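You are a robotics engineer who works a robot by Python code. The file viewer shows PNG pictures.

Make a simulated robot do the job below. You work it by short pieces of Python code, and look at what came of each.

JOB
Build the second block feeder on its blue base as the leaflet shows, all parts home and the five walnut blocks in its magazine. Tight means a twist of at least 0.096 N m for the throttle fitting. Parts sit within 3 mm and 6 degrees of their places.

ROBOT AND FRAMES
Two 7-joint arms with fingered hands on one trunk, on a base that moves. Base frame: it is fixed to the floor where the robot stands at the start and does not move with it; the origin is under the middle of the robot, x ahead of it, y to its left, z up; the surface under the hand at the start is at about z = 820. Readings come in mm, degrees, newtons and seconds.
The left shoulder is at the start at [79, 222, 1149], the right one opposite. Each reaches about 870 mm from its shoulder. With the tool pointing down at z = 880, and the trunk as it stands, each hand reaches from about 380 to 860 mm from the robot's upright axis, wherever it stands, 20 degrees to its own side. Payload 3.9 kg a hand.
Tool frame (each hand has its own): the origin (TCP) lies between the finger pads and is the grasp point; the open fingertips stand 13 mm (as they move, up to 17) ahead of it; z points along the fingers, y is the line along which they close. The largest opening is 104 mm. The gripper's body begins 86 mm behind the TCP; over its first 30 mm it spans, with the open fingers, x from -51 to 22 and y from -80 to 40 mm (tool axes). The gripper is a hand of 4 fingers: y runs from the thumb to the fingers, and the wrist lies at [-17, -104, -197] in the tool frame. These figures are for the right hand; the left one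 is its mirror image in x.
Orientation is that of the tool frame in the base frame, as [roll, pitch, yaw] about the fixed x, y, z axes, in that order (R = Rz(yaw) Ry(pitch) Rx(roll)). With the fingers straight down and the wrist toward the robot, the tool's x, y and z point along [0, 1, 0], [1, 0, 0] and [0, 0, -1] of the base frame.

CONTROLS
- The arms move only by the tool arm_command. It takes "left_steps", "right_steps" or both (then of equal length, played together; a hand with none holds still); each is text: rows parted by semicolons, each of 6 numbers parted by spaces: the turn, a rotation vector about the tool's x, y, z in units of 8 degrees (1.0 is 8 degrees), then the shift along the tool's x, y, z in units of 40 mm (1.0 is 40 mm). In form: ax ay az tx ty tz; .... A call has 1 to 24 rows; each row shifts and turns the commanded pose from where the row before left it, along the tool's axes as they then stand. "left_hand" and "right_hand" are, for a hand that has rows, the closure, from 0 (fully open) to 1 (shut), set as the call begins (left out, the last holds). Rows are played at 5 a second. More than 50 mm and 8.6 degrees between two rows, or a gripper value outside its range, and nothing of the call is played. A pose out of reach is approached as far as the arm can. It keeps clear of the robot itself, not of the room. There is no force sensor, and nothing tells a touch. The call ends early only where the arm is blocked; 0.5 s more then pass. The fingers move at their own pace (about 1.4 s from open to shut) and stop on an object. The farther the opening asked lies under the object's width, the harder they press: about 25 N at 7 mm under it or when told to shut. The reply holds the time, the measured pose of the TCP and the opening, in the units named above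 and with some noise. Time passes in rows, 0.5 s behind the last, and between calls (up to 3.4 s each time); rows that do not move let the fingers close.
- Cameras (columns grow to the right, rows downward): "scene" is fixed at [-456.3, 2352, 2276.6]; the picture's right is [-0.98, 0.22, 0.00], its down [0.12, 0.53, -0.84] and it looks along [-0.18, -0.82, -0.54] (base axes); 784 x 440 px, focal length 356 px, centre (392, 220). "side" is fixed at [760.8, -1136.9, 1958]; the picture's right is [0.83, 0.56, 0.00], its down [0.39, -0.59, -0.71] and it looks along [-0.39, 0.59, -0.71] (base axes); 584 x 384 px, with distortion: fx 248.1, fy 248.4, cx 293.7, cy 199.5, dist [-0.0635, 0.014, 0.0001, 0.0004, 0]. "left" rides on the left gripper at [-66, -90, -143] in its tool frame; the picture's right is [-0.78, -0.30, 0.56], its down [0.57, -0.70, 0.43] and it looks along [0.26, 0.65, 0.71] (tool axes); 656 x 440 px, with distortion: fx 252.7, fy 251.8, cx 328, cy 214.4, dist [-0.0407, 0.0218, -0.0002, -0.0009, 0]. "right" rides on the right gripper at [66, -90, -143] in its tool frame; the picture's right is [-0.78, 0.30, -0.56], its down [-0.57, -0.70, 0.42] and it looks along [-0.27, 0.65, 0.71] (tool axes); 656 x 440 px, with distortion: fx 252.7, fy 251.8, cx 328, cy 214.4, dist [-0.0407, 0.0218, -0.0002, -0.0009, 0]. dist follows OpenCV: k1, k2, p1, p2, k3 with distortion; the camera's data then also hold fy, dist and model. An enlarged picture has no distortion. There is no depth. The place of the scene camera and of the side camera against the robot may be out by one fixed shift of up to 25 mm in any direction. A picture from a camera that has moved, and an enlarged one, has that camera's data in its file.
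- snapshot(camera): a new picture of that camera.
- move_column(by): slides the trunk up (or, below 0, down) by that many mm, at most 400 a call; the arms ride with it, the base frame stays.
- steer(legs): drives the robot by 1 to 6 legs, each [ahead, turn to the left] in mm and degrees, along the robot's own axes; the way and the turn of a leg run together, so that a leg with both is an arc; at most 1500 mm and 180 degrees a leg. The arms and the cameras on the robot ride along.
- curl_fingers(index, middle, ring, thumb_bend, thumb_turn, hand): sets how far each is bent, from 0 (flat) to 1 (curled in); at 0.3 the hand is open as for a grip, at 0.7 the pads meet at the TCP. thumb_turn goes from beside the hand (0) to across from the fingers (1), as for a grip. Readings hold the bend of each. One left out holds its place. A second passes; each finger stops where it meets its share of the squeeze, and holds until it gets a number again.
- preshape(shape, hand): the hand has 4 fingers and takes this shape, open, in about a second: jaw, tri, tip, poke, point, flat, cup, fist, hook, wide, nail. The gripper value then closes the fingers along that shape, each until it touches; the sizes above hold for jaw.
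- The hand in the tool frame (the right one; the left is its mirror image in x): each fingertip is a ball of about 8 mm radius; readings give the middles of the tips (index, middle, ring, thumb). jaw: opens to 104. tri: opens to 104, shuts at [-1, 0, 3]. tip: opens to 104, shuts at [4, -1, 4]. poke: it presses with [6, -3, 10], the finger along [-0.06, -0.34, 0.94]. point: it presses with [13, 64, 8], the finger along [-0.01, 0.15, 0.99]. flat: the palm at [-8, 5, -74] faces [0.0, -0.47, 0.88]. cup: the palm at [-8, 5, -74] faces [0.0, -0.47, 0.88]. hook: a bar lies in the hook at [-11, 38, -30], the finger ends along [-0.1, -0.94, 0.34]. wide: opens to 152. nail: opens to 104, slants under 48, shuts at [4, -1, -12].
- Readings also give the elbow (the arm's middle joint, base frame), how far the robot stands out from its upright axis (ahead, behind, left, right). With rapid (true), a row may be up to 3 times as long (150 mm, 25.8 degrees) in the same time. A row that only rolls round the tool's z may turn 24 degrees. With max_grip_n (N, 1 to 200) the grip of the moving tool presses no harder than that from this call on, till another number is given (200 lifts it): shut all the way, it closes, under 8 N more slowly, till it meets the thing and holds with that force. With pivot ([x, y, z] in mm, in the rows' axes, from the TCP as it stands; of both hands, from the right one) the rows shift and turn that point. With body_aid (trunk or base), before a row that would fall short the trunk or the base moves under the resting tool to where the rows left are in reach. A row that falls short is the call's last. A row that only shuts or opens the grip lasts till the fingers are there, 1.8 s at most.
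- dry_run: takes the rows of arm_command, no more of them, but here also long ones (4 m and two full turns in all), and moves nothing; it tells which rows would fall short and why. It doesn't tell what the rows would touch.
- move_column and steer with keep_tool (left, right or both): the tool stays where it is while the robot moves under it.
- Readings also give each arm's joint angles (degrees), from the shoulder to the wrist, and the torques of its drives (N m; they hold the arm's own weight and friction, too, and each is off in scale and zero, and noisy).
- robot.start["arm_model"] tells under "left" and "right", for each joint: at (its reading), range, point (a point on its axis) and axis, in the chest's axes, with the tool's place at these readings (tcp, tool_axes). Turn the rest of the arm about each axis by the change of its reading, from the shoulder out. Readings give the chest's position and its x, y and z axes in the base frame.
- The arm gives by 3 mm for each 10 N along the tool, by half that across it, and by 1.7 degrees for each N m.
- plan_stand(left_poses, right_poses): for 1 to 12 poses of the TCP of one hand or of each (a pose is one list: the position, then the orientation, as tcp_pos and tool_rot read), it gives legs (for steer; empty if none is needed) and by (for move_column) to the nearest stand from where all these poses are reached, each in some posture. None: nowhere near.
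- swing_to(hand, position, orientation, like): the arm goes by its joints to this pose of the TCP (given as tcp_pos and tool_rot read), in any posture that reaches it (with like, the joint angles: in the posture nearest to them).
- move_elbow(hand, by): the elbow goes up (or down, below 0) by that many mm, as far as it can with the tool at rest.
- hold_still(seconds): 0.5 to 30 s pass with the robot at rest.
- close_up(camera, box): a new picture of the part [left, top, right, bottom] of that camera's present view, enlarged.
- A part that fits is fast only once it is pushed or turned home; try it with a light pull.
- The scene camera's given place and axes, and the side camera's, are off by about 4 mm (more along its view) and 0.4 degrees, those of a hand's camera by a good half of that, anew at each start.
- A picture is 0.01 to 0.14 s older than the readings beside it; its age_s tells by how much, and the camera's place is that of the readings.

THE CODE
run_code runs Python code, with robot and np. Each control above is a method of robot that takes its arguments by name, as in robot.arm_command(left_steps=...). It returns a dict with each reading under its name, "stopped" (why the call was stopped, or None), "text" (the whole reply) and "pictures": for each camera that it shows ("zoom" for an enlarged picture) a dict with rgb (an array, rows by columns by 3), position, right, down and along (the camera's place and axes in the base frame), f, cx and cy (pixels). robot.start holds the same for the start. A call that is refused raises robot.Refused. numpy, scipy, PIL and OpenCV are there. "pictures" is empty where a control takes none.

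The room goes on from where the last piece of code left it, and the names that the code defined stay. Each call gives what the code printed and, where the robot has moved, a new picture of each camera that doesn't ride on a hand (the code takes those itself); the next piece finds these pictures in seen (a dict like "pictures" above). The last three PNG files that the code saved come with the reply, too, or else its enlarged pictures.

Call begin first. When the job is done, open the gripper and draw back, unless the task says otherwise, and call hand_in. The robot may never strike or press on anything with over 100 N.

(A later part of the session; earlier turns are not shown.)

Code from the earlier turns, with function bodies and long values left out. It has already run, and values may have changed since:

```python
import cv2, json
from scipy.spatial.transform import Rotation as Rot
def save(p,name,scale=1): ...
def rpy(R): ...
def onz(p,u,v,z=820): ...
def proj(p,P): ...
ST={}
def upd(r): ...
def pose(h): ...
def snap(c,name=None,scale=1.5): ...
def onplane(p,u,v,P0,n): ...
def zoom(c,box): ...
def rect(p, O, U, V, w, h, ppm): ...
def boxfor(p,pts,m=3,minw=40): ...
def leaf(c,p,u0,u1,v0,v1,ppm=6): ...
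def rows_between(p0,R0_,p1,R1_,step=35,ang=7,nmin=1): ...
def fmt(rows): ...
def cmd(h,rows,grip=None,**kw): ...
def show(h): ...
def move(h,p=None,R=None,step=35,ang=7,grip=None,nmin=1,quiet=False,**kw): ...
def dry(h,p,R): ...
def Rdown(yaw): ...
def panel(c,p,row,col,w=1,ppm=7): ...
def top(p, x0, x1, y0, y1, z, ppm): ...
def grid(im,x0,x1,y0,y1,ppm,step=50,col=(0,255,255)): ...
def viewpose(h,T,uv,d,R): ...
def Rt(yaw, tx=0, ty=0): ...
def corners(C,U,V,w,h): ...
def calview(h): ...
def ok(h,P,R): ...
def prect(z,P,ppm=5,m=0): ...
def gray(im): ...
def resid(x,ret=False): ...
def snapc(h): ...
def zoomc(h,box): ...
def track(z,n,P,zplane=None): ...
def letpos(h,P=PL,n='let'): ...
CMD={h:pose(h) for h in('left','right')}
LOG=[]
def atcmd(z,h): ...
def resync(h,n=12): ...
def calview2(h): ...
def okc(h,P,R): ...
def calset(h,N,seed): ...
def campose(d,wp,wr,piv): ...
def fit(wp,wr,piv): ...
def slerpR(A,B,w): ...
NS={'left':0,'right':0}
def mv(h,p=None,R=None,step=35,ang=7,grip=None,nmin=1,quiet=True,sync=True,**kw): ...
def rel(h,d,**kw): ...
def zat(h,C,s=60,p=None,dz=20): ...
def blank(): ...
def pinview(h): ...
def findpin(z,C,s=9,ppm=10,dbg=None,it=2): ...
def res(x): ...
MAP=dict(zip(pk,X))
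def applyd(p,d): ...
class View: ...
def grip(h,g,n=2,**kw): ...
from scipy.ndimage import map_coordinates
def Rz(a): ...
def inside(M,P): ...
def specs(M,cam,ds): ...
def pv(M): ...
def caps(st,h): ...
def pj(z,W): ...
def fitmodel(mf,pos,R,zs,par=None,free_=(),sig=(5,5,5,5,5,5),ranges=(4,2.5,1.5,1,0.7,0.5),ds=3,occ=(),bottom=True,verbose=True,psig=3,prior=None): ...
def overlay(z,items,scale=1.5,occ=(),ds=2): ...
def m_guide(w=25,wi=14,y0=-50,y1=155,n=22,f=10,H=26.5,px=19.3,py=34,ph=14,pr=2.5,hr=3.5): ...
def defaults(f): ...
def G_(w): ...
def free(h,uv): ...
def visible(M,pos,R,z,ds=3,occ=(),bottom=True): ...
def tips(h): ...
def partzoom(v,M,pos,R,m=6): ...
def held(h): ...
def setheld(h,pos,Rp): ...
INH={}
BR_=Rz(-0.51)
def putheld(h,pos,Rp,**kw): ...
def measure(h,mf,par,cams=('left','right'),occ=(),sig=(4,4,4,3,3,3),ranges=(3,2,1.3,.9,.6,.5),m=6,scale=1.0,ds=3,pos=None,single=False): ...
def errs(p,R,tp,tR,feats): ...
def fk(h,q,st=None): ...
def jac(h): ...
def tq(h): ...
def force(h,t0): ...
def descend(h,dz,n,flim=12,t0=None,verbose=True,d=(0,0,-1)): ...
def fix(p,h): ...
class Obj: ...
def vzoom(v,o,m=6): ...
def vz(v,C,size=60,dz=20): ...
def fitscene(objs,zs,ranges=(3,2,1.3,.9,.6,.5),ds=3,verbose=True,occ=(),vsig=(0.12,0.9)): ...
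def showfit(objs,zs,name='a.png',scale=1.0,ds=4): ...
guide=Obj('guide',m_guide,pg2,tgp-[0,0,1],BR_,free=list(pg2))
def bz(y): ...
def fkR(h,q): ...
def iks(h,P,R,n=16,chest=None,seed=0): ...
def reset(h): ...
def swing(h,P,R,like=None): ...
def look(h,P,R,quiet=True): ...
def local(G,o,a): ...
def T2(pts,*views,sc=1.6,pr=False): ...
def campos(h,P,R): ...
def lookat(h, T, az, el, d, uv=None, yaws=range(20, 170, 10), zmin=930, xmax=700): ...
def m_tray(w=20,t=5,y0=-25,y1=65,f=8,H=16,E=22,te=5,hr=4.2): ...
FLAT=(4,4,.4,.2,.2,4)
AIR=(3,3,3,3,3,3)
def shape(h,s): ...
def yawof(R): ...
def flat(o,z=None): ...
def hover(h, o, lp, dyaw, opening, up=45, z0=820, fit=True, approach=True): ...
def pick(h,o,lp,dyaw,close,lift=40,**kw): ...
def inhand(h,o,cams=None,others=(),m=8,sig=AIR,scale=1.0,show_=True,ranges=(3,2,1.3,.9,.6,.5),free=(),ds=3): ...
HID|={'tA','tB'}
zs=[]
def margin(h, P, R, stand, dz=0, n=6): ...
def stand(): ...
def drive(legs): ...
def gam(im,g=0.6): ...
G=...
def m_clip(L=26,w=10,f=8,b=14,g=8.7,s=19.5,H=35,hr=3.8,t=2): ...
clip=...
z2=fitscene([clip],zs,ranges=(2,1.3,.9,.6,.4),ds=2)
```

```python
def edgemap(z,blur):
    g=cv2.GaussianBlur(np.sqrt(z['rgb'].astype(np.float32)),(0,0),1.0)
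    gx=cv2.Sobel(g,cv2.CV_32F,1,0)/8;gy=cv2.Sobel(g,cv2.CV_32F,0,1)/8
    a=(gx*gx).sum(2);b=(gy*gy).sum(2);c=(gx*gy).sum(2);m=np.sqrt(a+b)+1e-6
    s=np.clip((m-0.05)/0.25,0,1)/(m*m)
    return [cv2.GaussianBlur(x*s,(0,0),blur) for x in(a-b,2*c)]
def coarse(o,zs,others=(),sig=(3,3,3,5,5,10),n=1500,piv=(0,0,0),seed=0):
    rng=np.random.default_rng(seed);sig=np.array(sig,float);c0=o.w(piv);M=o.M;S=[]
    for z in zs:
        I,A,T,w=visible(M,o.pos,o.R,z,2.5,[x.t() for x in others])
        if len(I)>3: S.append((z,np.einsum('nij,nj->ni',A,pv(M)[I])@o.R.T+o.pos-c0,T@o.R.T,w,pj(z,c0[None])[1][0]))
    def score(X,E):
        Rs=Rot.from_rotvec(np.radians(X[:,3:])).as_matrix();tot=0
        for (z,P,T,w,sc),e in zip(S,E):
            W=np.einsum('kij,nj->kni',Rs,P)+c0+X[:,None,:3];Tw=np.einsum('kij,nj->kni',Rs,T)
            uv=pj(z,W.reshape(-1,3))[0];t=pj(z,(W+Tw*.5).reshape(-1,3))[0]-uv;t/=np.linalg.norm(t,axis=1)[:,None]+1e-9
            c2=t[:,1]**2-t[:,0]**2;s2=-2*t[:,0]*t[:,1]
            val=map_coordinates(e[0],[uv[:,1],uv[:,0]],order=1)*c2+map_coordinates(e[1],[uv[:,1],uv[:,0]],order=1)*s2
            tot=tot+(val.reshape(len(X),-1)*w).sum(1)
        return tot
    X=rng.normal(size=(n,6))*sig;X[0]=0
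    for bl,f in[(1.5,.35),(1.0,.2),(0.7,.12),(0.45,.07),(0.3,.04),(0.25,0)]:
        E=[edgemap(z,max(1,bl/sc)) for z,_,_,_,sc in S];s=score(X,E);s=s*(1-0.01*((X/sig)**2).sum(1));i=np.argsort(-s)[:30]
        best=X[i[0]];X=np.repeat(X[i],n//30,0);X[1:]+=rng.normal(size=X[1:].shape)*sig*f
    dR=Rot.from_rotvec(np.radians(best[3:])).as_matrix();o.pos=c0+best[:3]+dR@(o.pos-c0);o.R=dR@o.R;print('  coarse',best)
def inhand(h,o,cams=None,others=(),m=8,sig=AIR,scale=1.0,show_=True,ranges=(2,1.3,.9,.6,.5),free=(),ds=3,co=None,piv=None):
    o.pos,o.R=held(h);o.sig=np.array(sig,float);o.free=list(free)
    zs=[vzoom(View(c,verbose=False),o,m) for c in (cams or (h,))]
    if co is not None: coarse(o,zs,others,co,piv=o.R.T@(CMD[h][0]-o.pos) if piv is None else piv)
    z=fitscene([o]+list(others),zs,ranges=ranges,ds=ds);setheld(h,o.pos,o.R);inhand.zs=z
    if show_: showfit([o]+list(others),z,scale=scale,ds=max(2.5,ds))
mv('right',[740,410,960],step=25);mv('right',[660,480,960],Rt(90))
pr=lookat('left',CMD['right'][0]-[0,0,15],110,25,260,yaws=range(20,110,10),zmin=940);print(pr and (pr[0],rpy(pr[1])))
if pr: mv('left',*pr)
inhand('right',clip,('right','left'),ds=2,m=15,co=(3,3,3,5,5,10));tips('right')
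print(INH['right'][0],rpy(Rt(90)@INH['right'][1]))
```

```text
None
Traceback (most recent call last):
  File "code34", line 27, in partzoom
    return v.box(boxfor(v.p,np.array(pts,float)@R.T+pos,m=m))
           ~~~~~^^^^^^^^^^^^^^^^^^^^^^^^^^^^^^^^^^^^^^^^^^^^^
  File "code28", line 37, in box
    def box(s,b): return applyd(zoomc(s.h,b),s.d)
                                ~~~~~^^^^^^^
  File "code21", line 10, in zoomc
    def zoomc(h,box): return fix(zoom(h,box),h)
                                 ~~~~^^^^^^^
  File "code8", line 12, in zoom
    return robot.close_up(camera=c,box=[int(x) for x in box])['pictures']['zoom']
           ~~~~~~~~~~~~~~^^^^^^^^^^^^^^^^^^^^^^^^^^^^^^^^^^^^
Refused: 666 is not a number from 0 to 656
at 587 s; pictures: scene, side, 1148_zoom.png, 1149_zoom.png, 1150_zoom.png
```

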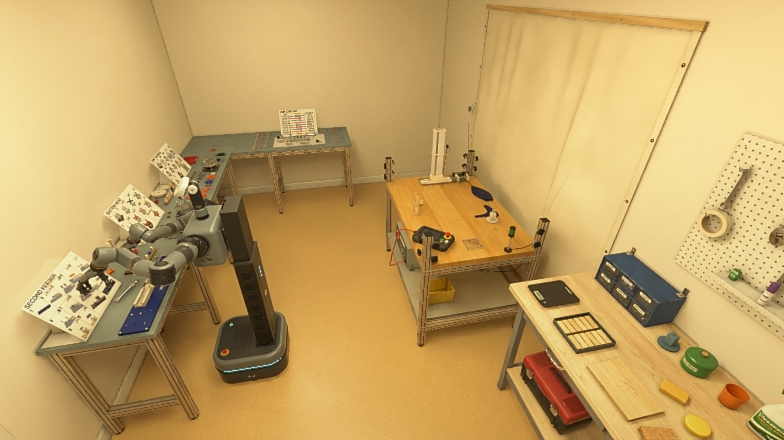

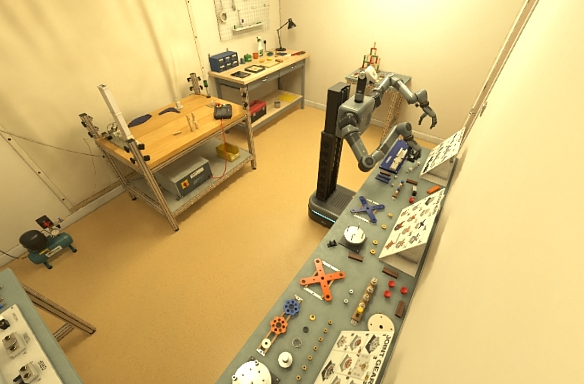

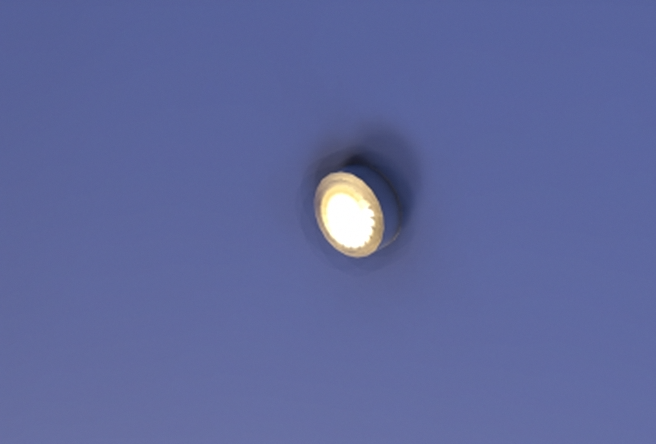

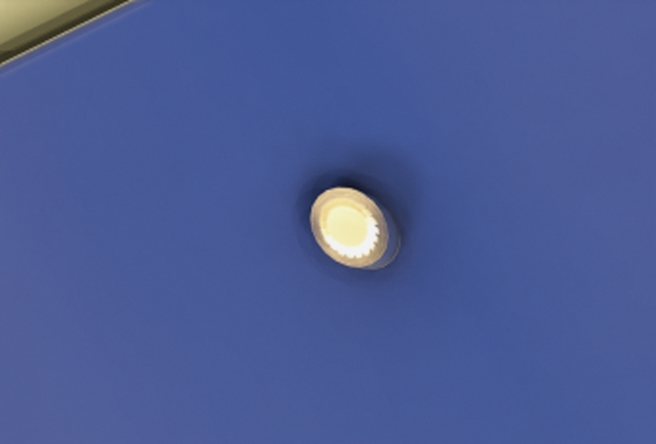

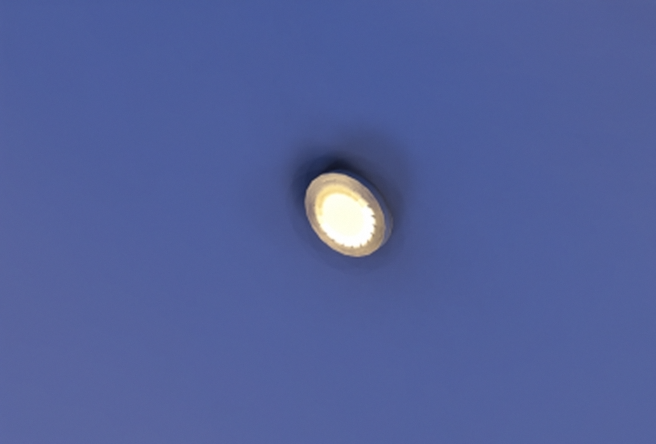

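```python
_bf=boxfor
def boxfor(p,pts,m=3,minw=40):
    b=_bf(p,pts,m,minw);H,W=p['rgb'].shape[:2]
    l=min(b[0],W-30);t=min(b[1],H-20);return [l,t,max(b[2],l+30),max(b[3],t+20)]
mv('right',[640,480,1000],Rt(90));mv('left',[640,800,1060],Rt(90))
drive([[-130,0],[0,22]])
tcB=np.r_[(MAP['cBo']+MAP['cBi'])[:2]/2,836];tcA=np.r_[(MAP['cAo']+MAP['cAi'])[:2]/2,836]
pr=lookat('left',tcB+[0,0,25],100,42,300,yaws=range(20,130,10),zmin=930);print(pr and (pr[0],rpy(pr[1])))
if pr: mv('left',*pr)
print(okc('right',tcB+[0,0,60],Rt(95)))
putheld('right',tcB+[0,-10,90],BR_);putheld('right',tcB+[0,0,30],BR_,step=15)
HID|={'cBo','cBi'}
inhand('right',clip,('right','left'),[guide],ds=2,m=25,co=(3,3,3,5,5,10));tips('right')
print(INH['right'][0],rpy(Rt(90)@INH['right'][1]));show('left');show('right')
```

```text
left cmd [ 640.  800. 1060.] err [ 3.9 -0.3 -2.1] [-0.1  0.   0. ] w 69.4
stand [ 17.5 517.8  20.5] chest [16.9, 517.4, 1149.0] 20.71
(array([643.87, 942.72, 930.01]), array([166.83,  15.19,  48.24]))
left cmd [643.87 942.72 930.01] err [-4.37  0.98  1.39] [-0.09 -0.09  0.7 ] w 69.9
True
  coarse [ 0.72 -0.11 -2.04  0.92  1.51 -8.61]
  clip [570.96 779.99 864.2 ] rpy [ 1.12  1.72 -9.51] ['110/126', '140/166'] sd [0.08 0.17 0.21 0.23 0.16 0.14] 
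  guide (fixed) ['113/126']
right w 21.0 [[8.0, 17.1, 3.9], [-10.9, 19.9, 4.2], [-29.6, -6.4, -59.8], [-0.8, -19.0, 3.1]] tq [18.05, 0.57, 9.2, 2.53, -1.62, 0.14, 0.01]
[-1.15  0.54 31.96] [  1.08   0.88 -11.39]
left [639.6, 944.4, 932.4] [166.8, 15.2, 49.0] w 69.9 q [80.6, 32.0, -58.9, 18.9, 127.7, -76.3, -59.7] t 598.1
right [570.6, 781.9, 896.7] [-179.3, -0.1, 91.7] w 21.0 q [61.7, 18.5, -61.8, 89.2, 26.6, -98.0, 89.2] t 598.1
at 598 s; pictures: scene, side, a.png
```

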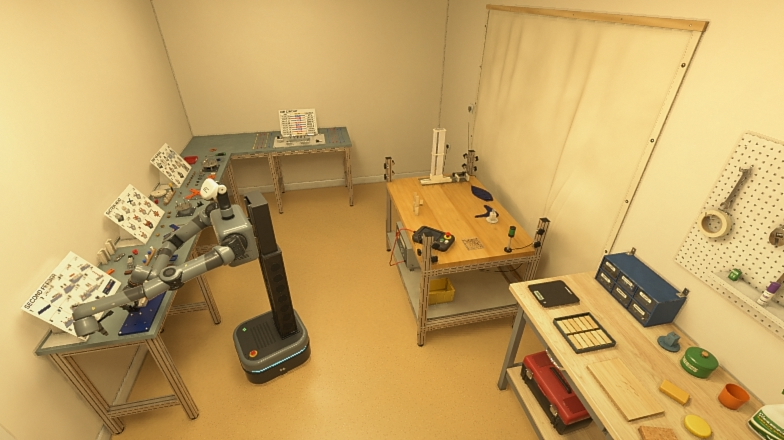

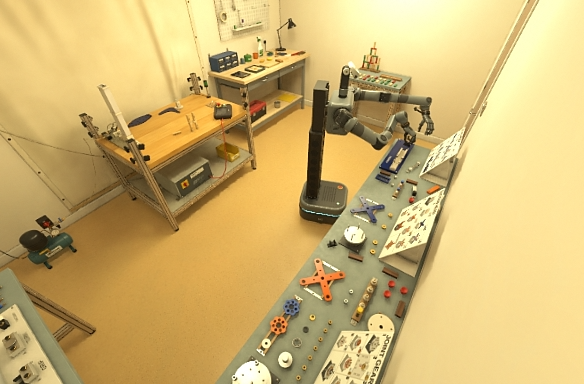

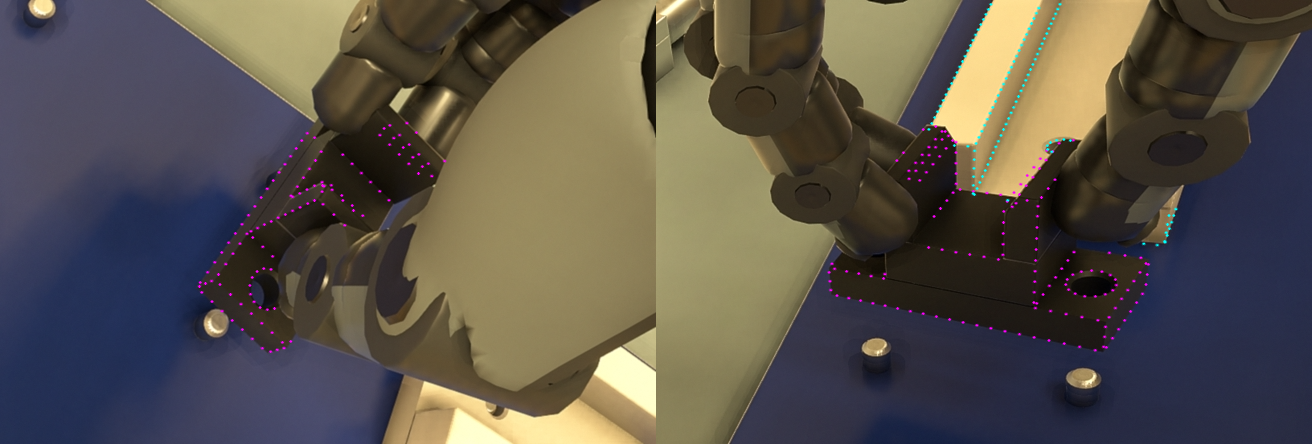

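```python
def ferr(o,tp,tR,feats): return np.array([o.w(f)-(tp+tR@np.array(f,float)) for f in feats])
def align(h,o,tp,tR,feats,up,cams=('right','left'),others=(),tol=0.45,n=5,rtol=1.2,show_=True,**kw):
    first=True
    for i in range(n):
        if first: putheld(h,tp+[0,0,up],tR,step=6,ang=3,sync=False)
        else:
            er=Rot.from_matrix(tR@o.R.T).as_rotvec();c=np.mean([o.w(f) for f in feats],0);ct=np.mean([tp+tR@np.array(f,float) for f in feats],0)+[0,0,up]
            a=np.degrees(er);a=np.where(np.abs(a)>[0.7,0.7,0.25],a*0.7,0);dR=Rot.from_rotvec(np.radians(a)).as_matrix()
            d=(ct-c)*[0.85,0.85,0.5];putheld(h,c+d+dR@(o.pos-c),dR@o.R,step=4,sync=False)
        first=False
        import io,contextlib
        b=io.StringIO()
        with contextlib.redirect_stdout(b): inhand(h,o,cams,others,show_=False,**kw)
        e=ferr(o,tp,tR,feats);er=np.degrees(Rot.from_matrix(o.R@tR.T).as_rotvec());ln=b.getvalue()
        print(' align',i,np.round(e,2).tolist(),'rot',er,ln[ln.find("['"):ln.find("']")+2])
        if np.linalg.norm(e[:,:2],axis=1).max()<tol and np.abs(er).max()<rtol: break
    if show_: showfit([o]+list(others),inhand.zs,ds=3)
    return np.linalg.norm(e[:,:2],axis=1).max()
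CF=[(20,0,0),(-20,0,0)]
putheld('right',tcB+[0,0,16],BR_,step=8,ang=4,sync=False);inhand('right',clip,('right','left'),[guide],ds=2,m=25,show_=False)
e=align('right',clip,tcB,BR_,CF,9,others=[guide],ds=2,m=25)
if e<0.7:
    t0=descend('right',15,10,flim=11)
    inhand('right',clip,('right','left'),[guide],ds=2,m=25,co=(1,1,4,2,2,2));print(ferr(clip,tcB,BR_,CF))
```

```text
clip [571.32 778.76 852.04] rpy [ 0.29  0.03 -0.46] ['111/122', '151/179'] sd [0.07 0.15 0.19 0.24 0.15 0.15] 
  guide (fixed) ['80/110']
 align 0 [[0.03, -0.37, 8.44], [0.05, 0.58, 8.58]] rot [-0.1   0.2  -1.36] ['117/135', '153/178']
 align 1 [[-0.22, 0.05, 8.55], [-0.21, 0.29, 8.7]] rot [-0.16  0.22 -0.34] ['112/130', '152/181']
  z 875.6 err [-0.13  1.56  0.08] F [0. 0. 0.] w 21.0
  z 874.1 err [ 0.17 -0.44 -0.92] F [-1.7 -0.7  1.6] w 21.0
  z 872.6 err [ 0.77  0.56 -0.12] F [-1.3 -0.6  1.4] w 21.3
  z 871.1 err [ 0.57  0.46 -0.12] F [-0.7 -0.2  1.3] w 21.3
  z 869.6 err [-0.53  0.36  0.28] F [-1.6 -0.9  1.4] w 21.3
  z 868.1 err [0.07 1.76 0.18] F [-0.6 -0.2  0.9] w 21.3
  z 866.6 err [0.57 0.56 0.78] F [-1.3 -0.9 -0.2] w 21.1
  z 865.1 err [0.57 0.56 1.78] F [-1.7 -0.6 -1.6] w 21.2
  z 863.6 err [-0.33 -0.24  3.28] F [-2.3 -0.1 -2.6] w 21.7
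right cmd [569.83 781.14 862.12] err [-0.43 -0.14  4.48] [ 0.04 -0.06 -0.08] w 21.6
  z 862.1 err [-0.43 -0.14  4.48] F [-1.5 -0.  -5. ] w 21.6
  coarse [ 0.09 -0.09  6.33 -0.26 -0.21  0.06]
  clip [571.27 779.06 835.84] rpy [-0.33  0.18 -0.76] ['105/128', '147/175'] sd [0.07 0.15 0.19 0.24 0.17 0.16] 
  guide (fixed) ['44/86']
[[ 0.03 -0.13 -0.22]
 [ 0.03  0.05 -0.09]]
at 607 s; pictures: scene, side, a.png
```

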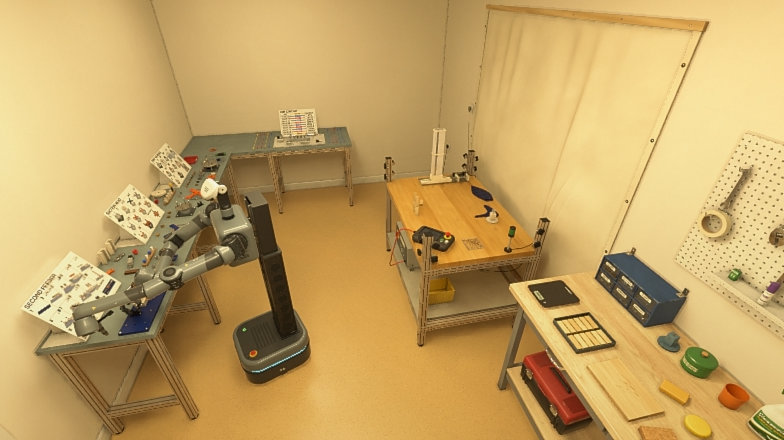

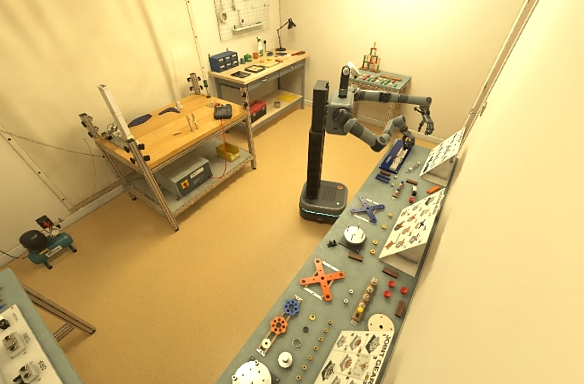

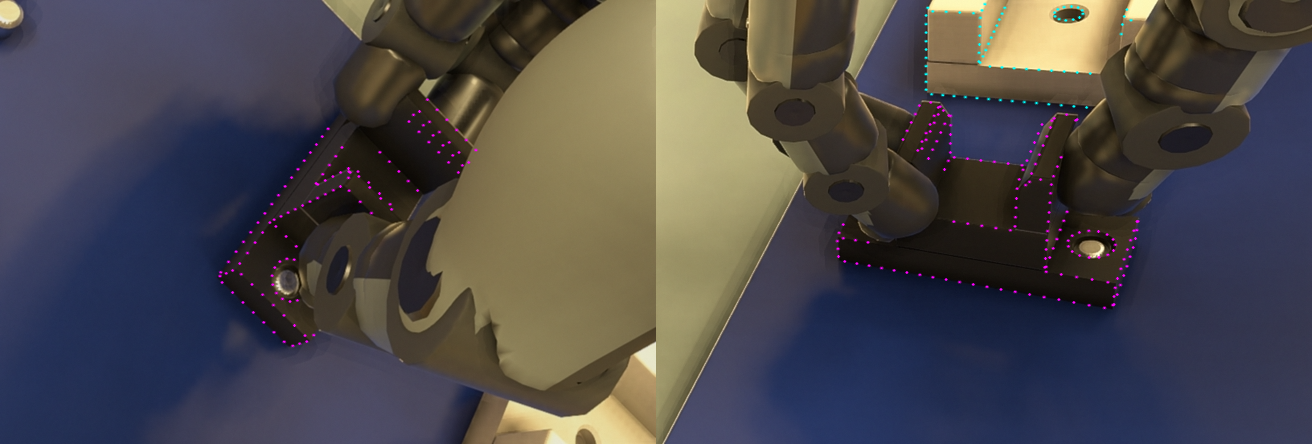

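```python
def pulltest(h,o,others,cams=('right','left'),back=4.5,pull=3,**kw):
    p0=o.pos.copy()
    rel(h,[0,0,back],sync=False,step=3);t1=tq(h);rel(h,[0,0,pull],sync=False,step=1.5);F=force(h,t1)
    q=Obj('pull',o.mf,o.par,o.pos+[0,0,1],o.R);fitscene([q]+list(others),[vzoom(View(c,verbose=False),q,kw.get('m',25)) for c in cams],ds=kw.get('ds',3),verbose=False)
    print('pull F',F,'err',LOG[-1][1],'part moved',q.pos-p0);rel(h,[0,0,-pull],sync=False,step=1.5);return q.pos[2]-p0[2]
descend('right',2.5,2,t0=t0,flim=11)
dz=pulltest('right',clip,[guide],back=7,ds=2)
if dz<0.6:
    grip('right',G_(46),2);rel('right',[0,0,60],step=15)
    clipB=Obj('clipB',m_clip,clip.par,tcB,Rz(-0.6),fixed=True)
blank()
```

```text
right cmd [569.83 781.14 860.87] err [-0.13  0.76  4.93] [ 0.06 -0.16  0.12] w 21.6
  z 860.9 err [-0.13  0.76  4.93] F [-3.  -1.2 -5.9] w 21.6
right cmd [569.83 781.14 859.62] err [0.37 1.86 5.08] [ 0.06 -0.16  0.02] w 22.6
  z 859.6 err [0.37 1.86 5.08] F [-2.3 -0.  -7.9] w 22.6
pull F [ 0.99 -0.38  2.78] err [-0.03  1.26 -0.52] part moved [ 0.03  0.01 -0.06]
at 615 s; pictures: scene, side, x.png
```

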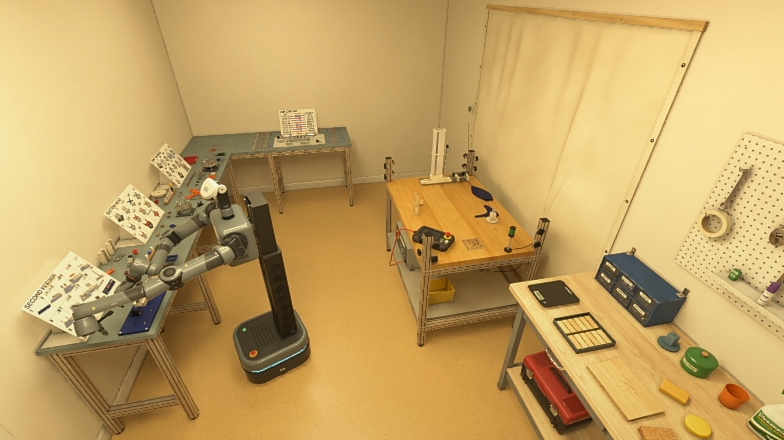

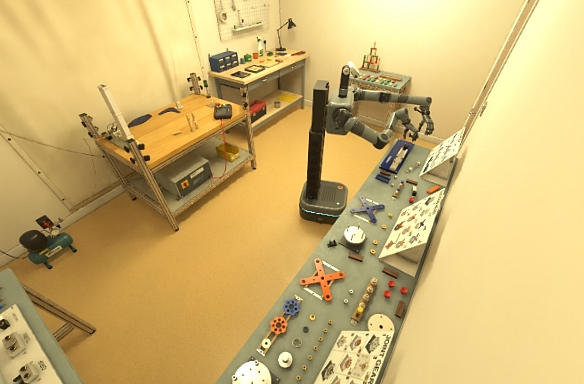

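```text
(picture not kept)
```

```python
def chest(): 
    c=np.array(ST['chest position']);a=ST['chest axes'][0];return c,np.degrees(np.arctan2(a[1],a[0]))
def travel(h,z=1060,r=520):
    c,hd=chest();P=np.r_[c[:2],0]+Rz(hd)@[r,230 if h=='left' else -230,z];R=Rt(90+hd)
    if CMD[h][0][2]<z-60:
        up=np.r_[CMD[h][0][:2]+0.15*(P[:2]-CMD[h][0][:2]),max(CMD[h][0][2],990)]
        if okc(h,up,CMD[h][1]): mv(h,up)
    if okc(h,P,R): mv(h,P,R)
    else: print('travel NO',h,okc.t[:250])
def wrap(a): return (a+180)%360-180
def goto(x,y,hd,back=False):
    c,h0=chest();d=np.array([x,y])-c[:2];L=np.linalg.norm(d);legs=[]
    if L>12:
        a=np.degrees(np.arctan2(d[1],d[0]))
        if back: a=wrap(a+180);L=-L
        if abs(wrap(a-h0))>0.5: drive([[0,wrap(a-h0)]])
        drive([[L,0]]);c,h0=chest()
    if abs(wrap(hd-h0))>1: drive([[0,wrap(hd-h0)]])
travel('left');travel('right');show('left');show('right')
SD=robot.start['pictures']['side']
print([onz(SD,u,v,828) for u,v in[(337,243),(358,256),(388,272),(400,309)]])
goto(-20,-280,0)
v=View('right',loc=False);save(v.p,'a.png',1.5)
```

```text
left [421.5, 914.6, 1061.5] [179.8, -0.3, 110.9] w 69.9 q [111.8, 100.1, -102.4, 138.3, 73.9, -61.5, 66.9] t 621.4
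right [585.6, 488.5, 1060.6] [179.9, -0.1, 110.9] w 46.6 q [33.6, 63.6, -12.2, 133.6, 57.1, -98.6, 52.3] t 621.4
[array([ 515.72, -343.34,  828.  ]), array([ 646.49, -356.32,  828.  ]), array([ 812.3 , -359.58,  828.  ]), array([ 922.27, -510.53,  828.  ])]
stand [ 18.6 520.3 -91.6] chest [15.8, 518.4, 1145.2] -91.99
stand [ -11.1 -275.4  -91.8] chest [-11.2, -274.8, 1144.5] -91.87
stand [ -11.5 -275.    -1.1] chest [-8.6, -274.7, 1144.5] -0.96
at 636 s; pictures: scene, side, a.png
```

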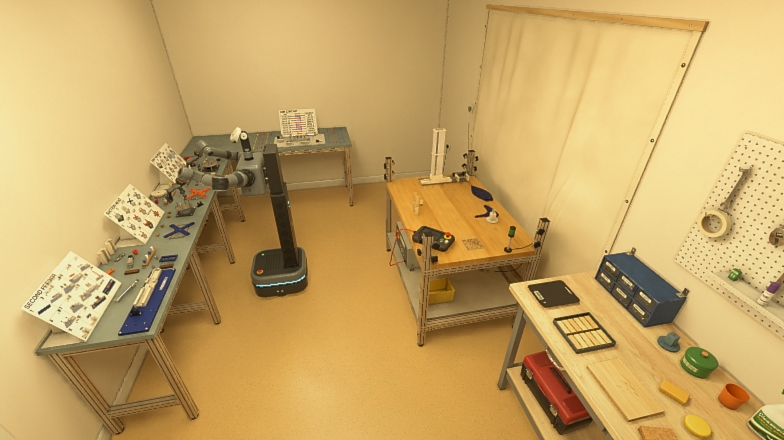

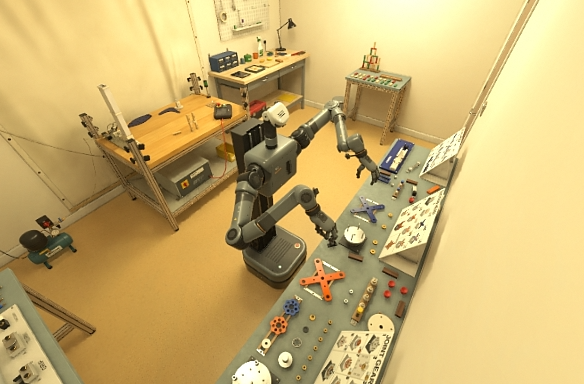

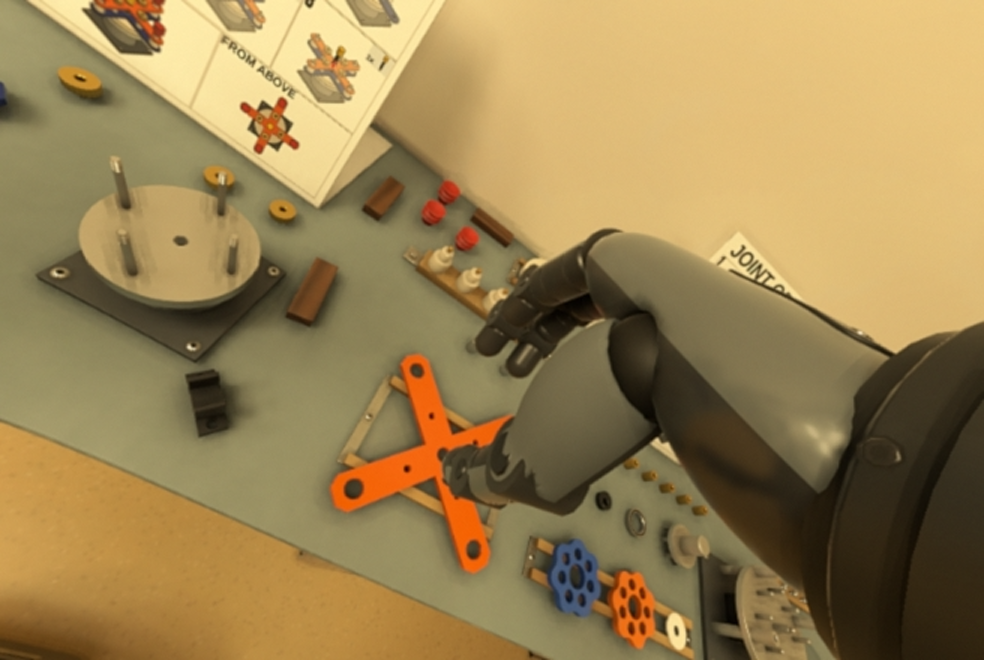

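```python
vR=v
save(grid(top(v.p,430,980,-700,-200,826,1.7),430,980,-700,-200,1.7),'a.png')
c=onz(v.p,207/1.5,403/1.5,835);print(c)
z=vz(v,c,[70,70],40)
best=None
clip=Obj('clip',m_clip,clipB.par,np.r_[c[:2],820],Rz(40),sig=FLAT)
coarse(clip,[z],sig=(4,4,.01,.01,.01,15));z2=fitscene([clip],[z],ds=2);showfit([clip],z2,'b.png',ds=3)
```

```text
[ 500.55 -386.22  835.  ]
  coarse [ 3.13  3.08  0.   -0.   -0.    8.02]
  clip [ 503.69 -382.99  820.06] rpy [-0.03  0.06 48.35] ['153/222'] sd [1.13 1.13 0.38 0.16 0.16 0.17]
at 636 s; pictures: a.png, b.png
```

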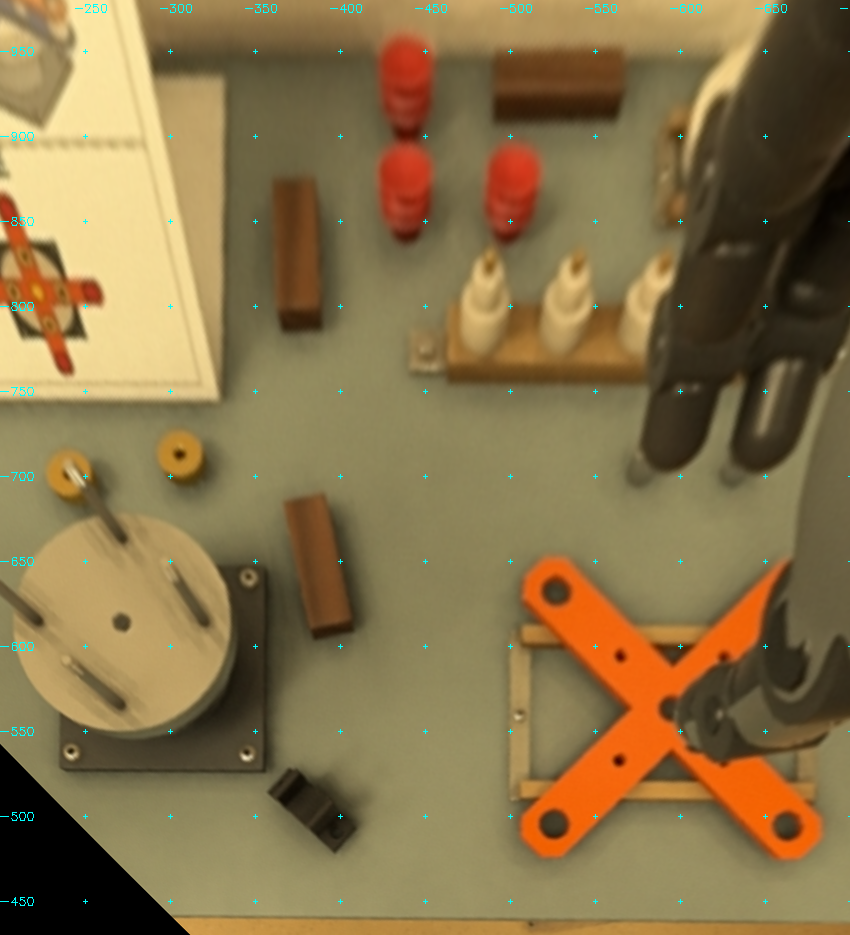

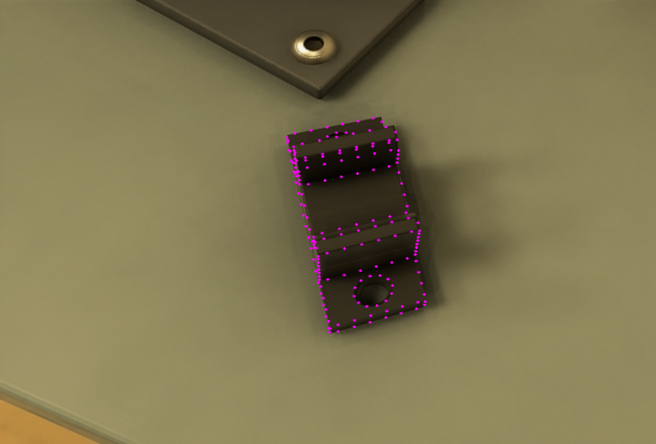

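```python
flat(clip,820)
if hover('right',clip,[0,0.2,30.5],90,48,up=35):
    show('right')
    pick('right',clip,[0,0.2,30.5],90,20,lift=50)
    inhand('right',clip,ds=2,m=15,co=(2,2,2,4,4,9));print(INH['right'][0],rpy(Rt(90)@INH['right'][1]))
```

```text
clip [ 503.11 -382.23  820.04] rpy [-0.11  0.15 48.24] ['117/127'] sd [1.   0.98 0.37 0.16 0.18 0.2 ] 
moved [-0.59  0.77  0.  ] view corr [ 0.06 -0.   -0.    0.03 -0.04 -0.23]
right [503.7, -382.4, 885.2] [-179.9, -0.2, 138.5] w 47.4 q [27.6, 51.4, -33.6, 125.6, 56.0, -70.0, 9.7] t 638.6
F down [-1.72 -0.12  1.26] err [-1.06  0.59  0.1 ]
right w 23.1 [[8.0, 19.1, 4.4], [-11.0, 19.8, 4.1], [-29.7, -7.0, -60.6], [-0.2, -18.5, 1.5]] tq [12.06, 2.92, 8.6, 3.47, -0.98, 0.96, 0.0]
right w 23.1 [[8.0, 19.1, 4.4], [-10.6, 18.7, 3.8], [-30.0, -4.9, -64.0], [0.3, -20.1, 2.7]] tq [13.43, 3.38, 8.71, 3.16, -0.95, 0.93, -0.01]
  coarse [-1.16 -0.46  1.03 -0.48 -0.17 -0.08]
  clip [ 501.51 -383.    871.4 ] rpy [-0.15  0.75 48.17] ['132/146'] sd [0.94 0.95 0.96 0.3  0.41 0.21] 
[ 0.31 -1.51 29.23] [-0.13  0.77 -0.05]
at 644 s; pictures: scene, side, a.png
```

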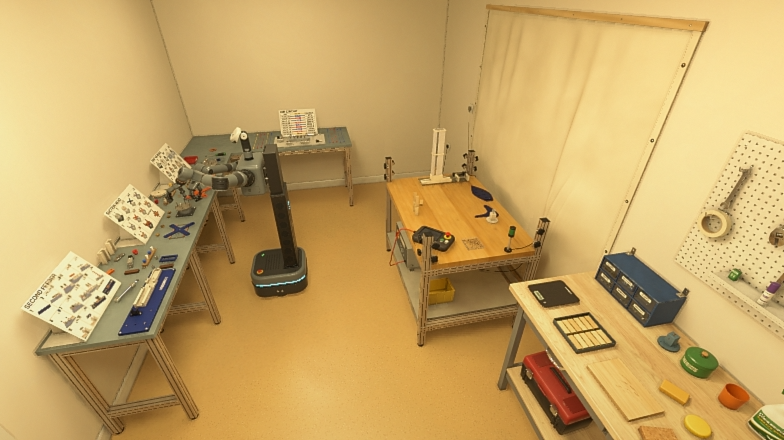

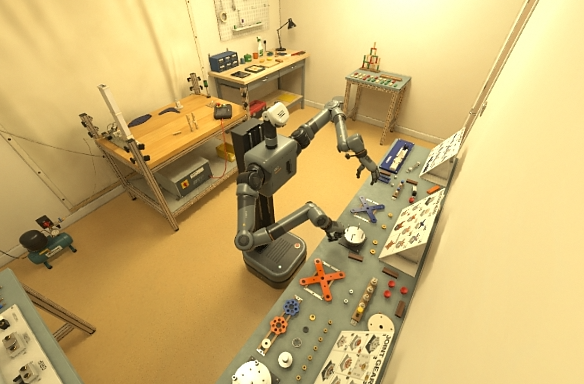

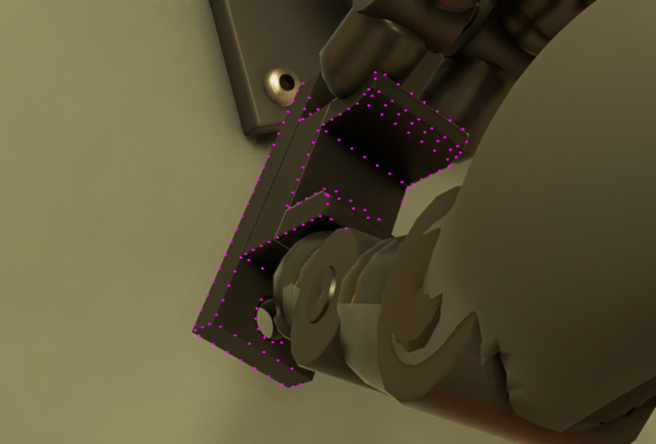

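```python
travel('right');goto(0,780,0)
pr=lookat('left',tcA+[0,0,25],105,42,300,yaws=range(20,130,10),zmin=930);print(pr and (pr[0],rpy(pr[1])))
if pr: mv('left',*pr)
print(okc('right',tcA+[0,0,60],Rt(90)))
putheld('right',tcA+[0,0,100],BR_);putheld('right',tcA+[0,0,24],BR_,step=15)
inhand('right',clip,('right','left'),[clipB,guide],ds=2,m=45,co=(3,3,3,3,3,5));show('left');show('right')
```

```text
stand [ -10.2 -275.3   88.6] chest [-9.8, -274.8, 1145.0] 88.7
stand [ 11.1 785.6  88.4] chest [13.9, 786.6, 1144.2] 88.57
stand [ 13.3 785.8  -0.6] chest [14.0, 786.1, 1144.2] -0.5
(array([ 644.54, 1016.32,  946.52]), array([165.95,  -1.32,  39.29]))
True
  coarse [ 2.15 -0.82 -2.48 -0.61  0.27 -3.38]
  clip [573.76 851.29 857.06] rpy [-0.08  0.61 -3.77] ['108/129', '132/165'] sd [0.09 0.21 0.25 0.27 0.18 0.15] 
  clipB (fixed) ['82/110']
  guide (fixed) ['10/17', '45/60']
left [642.8, 1016.1, 945.6] [165.9, -1.3, 39.2] w 69.9 q [84.2, 84.8, -91.1, 103.7, 128.3, -27.1, -36.6] t 667.6
right [572.3, 852.3, 889.0] [179.4, -0.1, 89.4] w 21.3 q [58.3, 24.4, -66.0, 103.6, 25.9, -91.7, 81.4] t 667.6
at 668 s; pictures: scene, side, a.png
```

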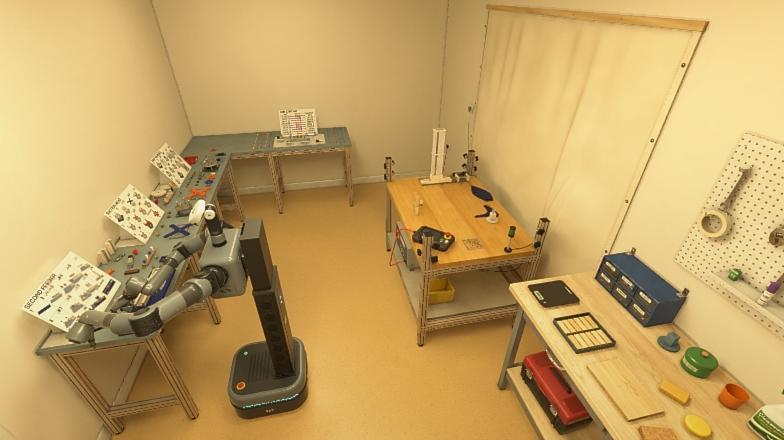

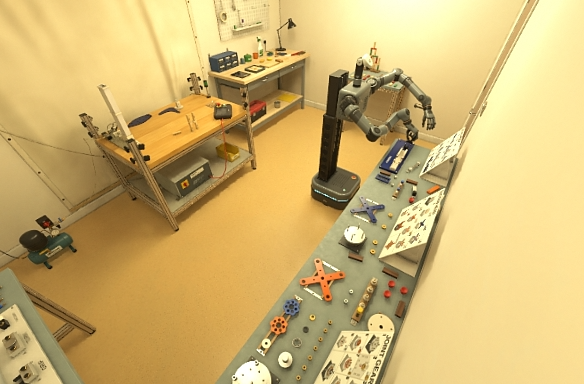

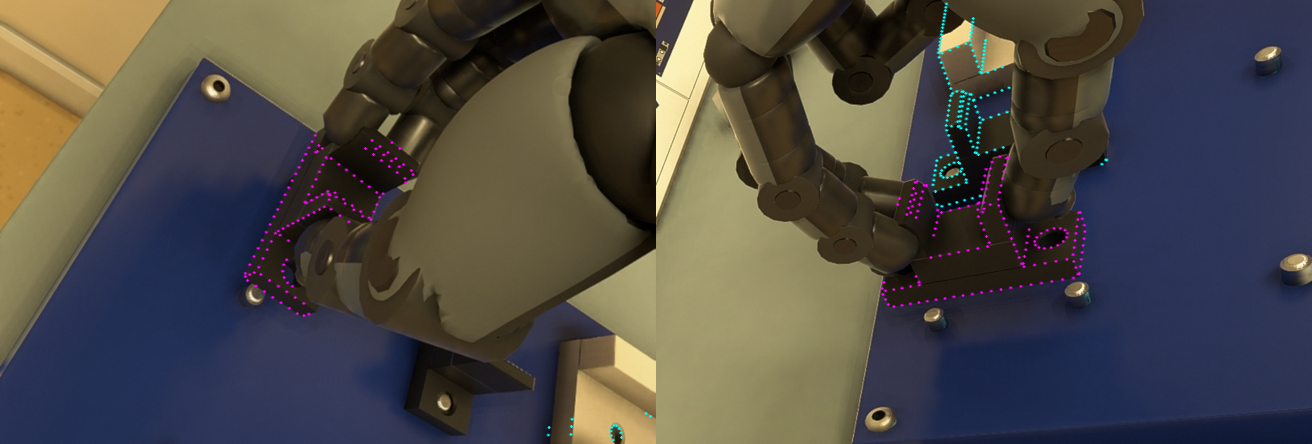

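```python
HID|={'cAo','cAi'}
def seat(h,o,tp,tR,feats,others,up=9,depth=17,flim=9,cams=('right','left'),ds=2,m=40,tol=0.45,okerr=0.7):
    e=align(h,o,tp,tR,feats,up,cams=cams,others=others,ds=ds,m=m,tol=tol)
    if e>okerr: print('not aligned');return False
    z0=CMD[h][0][2];up_=o.pos[2]-tp[2];t0=None;log=[]
    for i in range(int(depth/1.5)):
        rel(h,[0,0,-1.5],sync=False,nmin=2)
        if i<2: t0=tq(h)
        F=force(h,t0);log.append((round(up_-1.5*(i+1),1),round(float(LOG[-1][1][2]),1),round(float(F[2]),1)))
        if -F[2]>flim: break
    print('nominal height, lag, Fz:',log);seat.t0=t0;seat.zs=z0-up_
    o.pos=o.pos-[0,0,up_-1];setheld(h,o.pos,o.R)
    inhand(h,o,cams,others,ds=ds,m=m,co=(1,1,3,2,2,2));e=ferr(o,tp,tR,feats);print('seat errs',np.round(e,2).tolist())
    return np.abs(e).max()<0.8
_mv=mv
def mv(h,p=None,R=None,step=35,ang=7,grip=None,nmin=1,quiet=True,sync=True,**kw):
    p0,R0_=CMD[h]
    p=p0 if p is None else np.array(p,float); R=R0_ if R is None else R
    r=cmd(h,rows_between(p0,R0_,p,R,step,ang,nmin),grip,**kw)
    p2,R2=pose(h);e=p2-p;er=np.degrees(Rot.from_matrix(R2@R.T).as_rotvec())
    LOG.append((h,e,er));big=np.linalg.norm(e)>3.8 or np.linalg.norm(er)>0.9
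    if r['stopped'] or (big and sync): CMD[h]=(p2,R2);NS[h]=1
    elif sync:
        NS[h]+=1;g=max(0.12,1/NS[h]);CMD[h]=(p+g*e,slerpR(R,R2,g))
    else: CMD[h]=(p.copy(),R.copy())
    if not quiet or r['stopped'] or (sync and (np.linalg.norm(e)>6 or np.linalg.norm(er)>1.5)): print(h,'cmd',p,'err',e,er,'w',ST[h+'_grip_width'])
    return r
if seat('right',clip,tcA,BR_,CF,[clipB,guide],m=45):
    dz=pulltest('right',clip,[clipB,guide],back=seat.zs-CMD['right'][0][2],pull=2.5,ds=2,m=45)
    if dz<0.6:
        grip('right',G_(46),2);rel('right',[0,0,60],step=15)
        clipA=Obj('clipA',m_clip,clip.par,tcA,Rz(-0.55),fixed=True);print('released')
```

```text
align 0 [[0.23, -0.89, 9.23], [0.23, -1.3, 8.83]] rot [-0.2  -0.57  0.58] ['99/118', '131/166']
 align 1 [[0.49, 0.62, 9.92], [0.51, 1.28, 9.11]] rot [ 0.44 -1.17 -0.94] ['120/136', '136/175']
 align 2 [[-0.06, -0.48, 8.65], [-0.06, -0.57, 8.85]] rot [0.9  0.29 0.12] ['102/124', '126/163']
 align 3 [[-0.15, -0.74, 8.51], [-0.14, -0.19, 8.55]] rot [ 0.66  0.05 -0.79] ['117/131', '137/170']
 align 4 [[0.24, -0.04, 8.8], [0.25, 0.3, 8.9]] rot [ 0.46  0.13 -0.5 ] ['113/126', '128/170']
nominal height, lag, Fz: [(np.float64(7.4), -0.9, 0.0), (np.float64(5.9), 0.5, 0.0), (np.float64(4.4), -0.3, 0.0), (np.float64(2.9), 0.0, -0.6), (np.float64(1.4), -0.6, -0.5), (np.float64(-0.1), 0.0, 0.2), (np.float64(-1.6), 1.1, -1.9), (np.float64(-3.1), 1.4, -3.9), (np.float64(-4.6), 2.5, -5.3), (np.float64(-6.1), 2.2, -5.9), (np.float64(-7.6), 3.4, -9.1)]
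  coarse [-0.6   1.13 -0.6  -0.82 -0.23 -0.1 ]
  clip [572.04 852.1  835.69] rpy [-0.32  0.1  -1.11] ['94/107', '125/159'] sd [0.13 0.35 0.37 0.27 0.17 0.17] 
  clipB (fixed) ['11/12', '91/108']
  guide (fixed) ['4/9', '1/6']
seat errs [[0.14, -0.23, -0.34], [0.15, 0.19, -0.27]]
pull F [-0.44 -0.64  3.64] err [ 1.36  0.45 -2.54] part moved [-0.12  0.21  0.32]
released
at 684 s; pictures: scene, side, a.png
```

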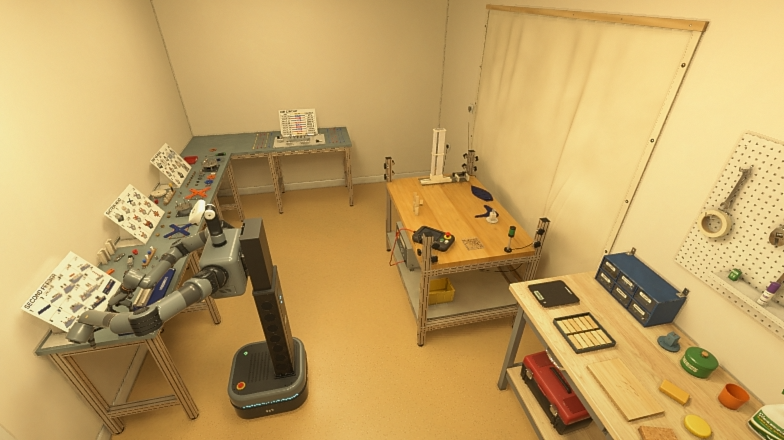

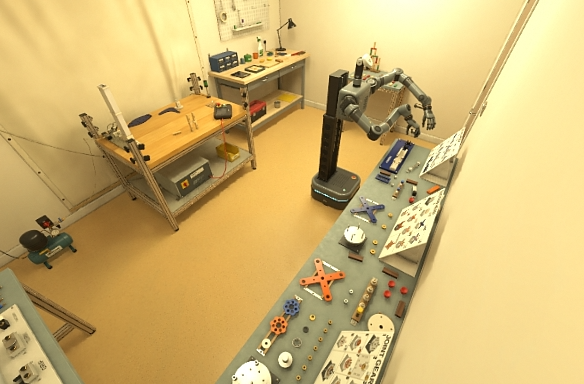

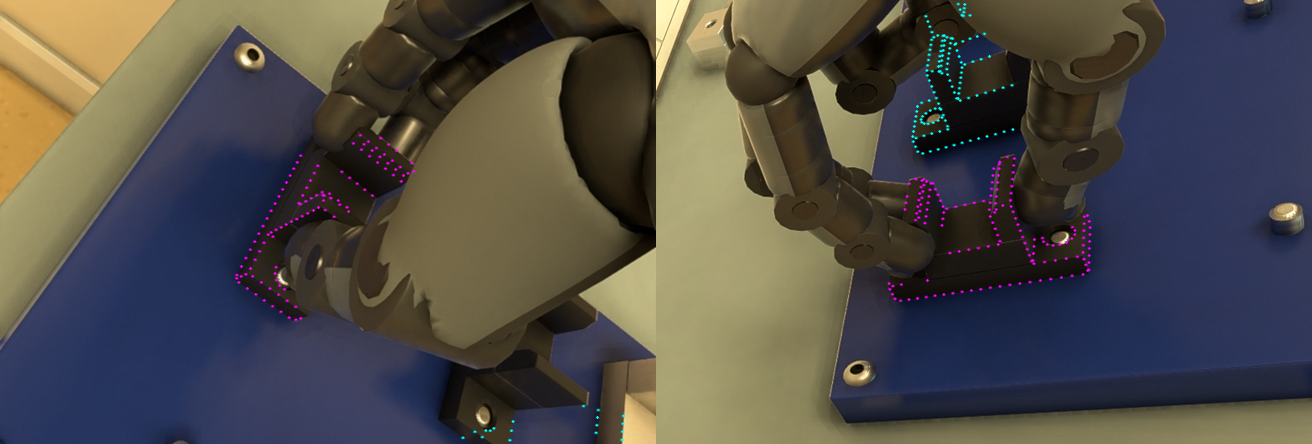

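```python
travel('left');travel('right');goto(0,480,0);goto(160,480,0)
C=np.array([880,395,828.]);zs=[]
for P,R in[([790,250,960],Rt(95)),([740,400,960],Rt(70))]:
    v=look('right',P,R);print(proj(v.p,C));zs.append(vz(v,C,[80,120],30))
save(np.hstack([z['rgb'] for z in zs]),'a.png')
```

```text
stand [ 14.8 784.5 -92.1] chest [14.7, 785.4, 1144.7] -92.22
stand [  2.6 481.4 -92. ] chest [3.0, 479.2, 1145.0] -92.11
stand [  4.1 482.   -0.9] chest [3.5, 481.5, 1143.7] -0.92
stand [158.8 479.7  -0.5] chest [156.1, 478.1, 1144.9] -0.97
[202.47 169.27]
[277.26 195.3 ]
at 706 s; pictures: scene, side, a.png
```

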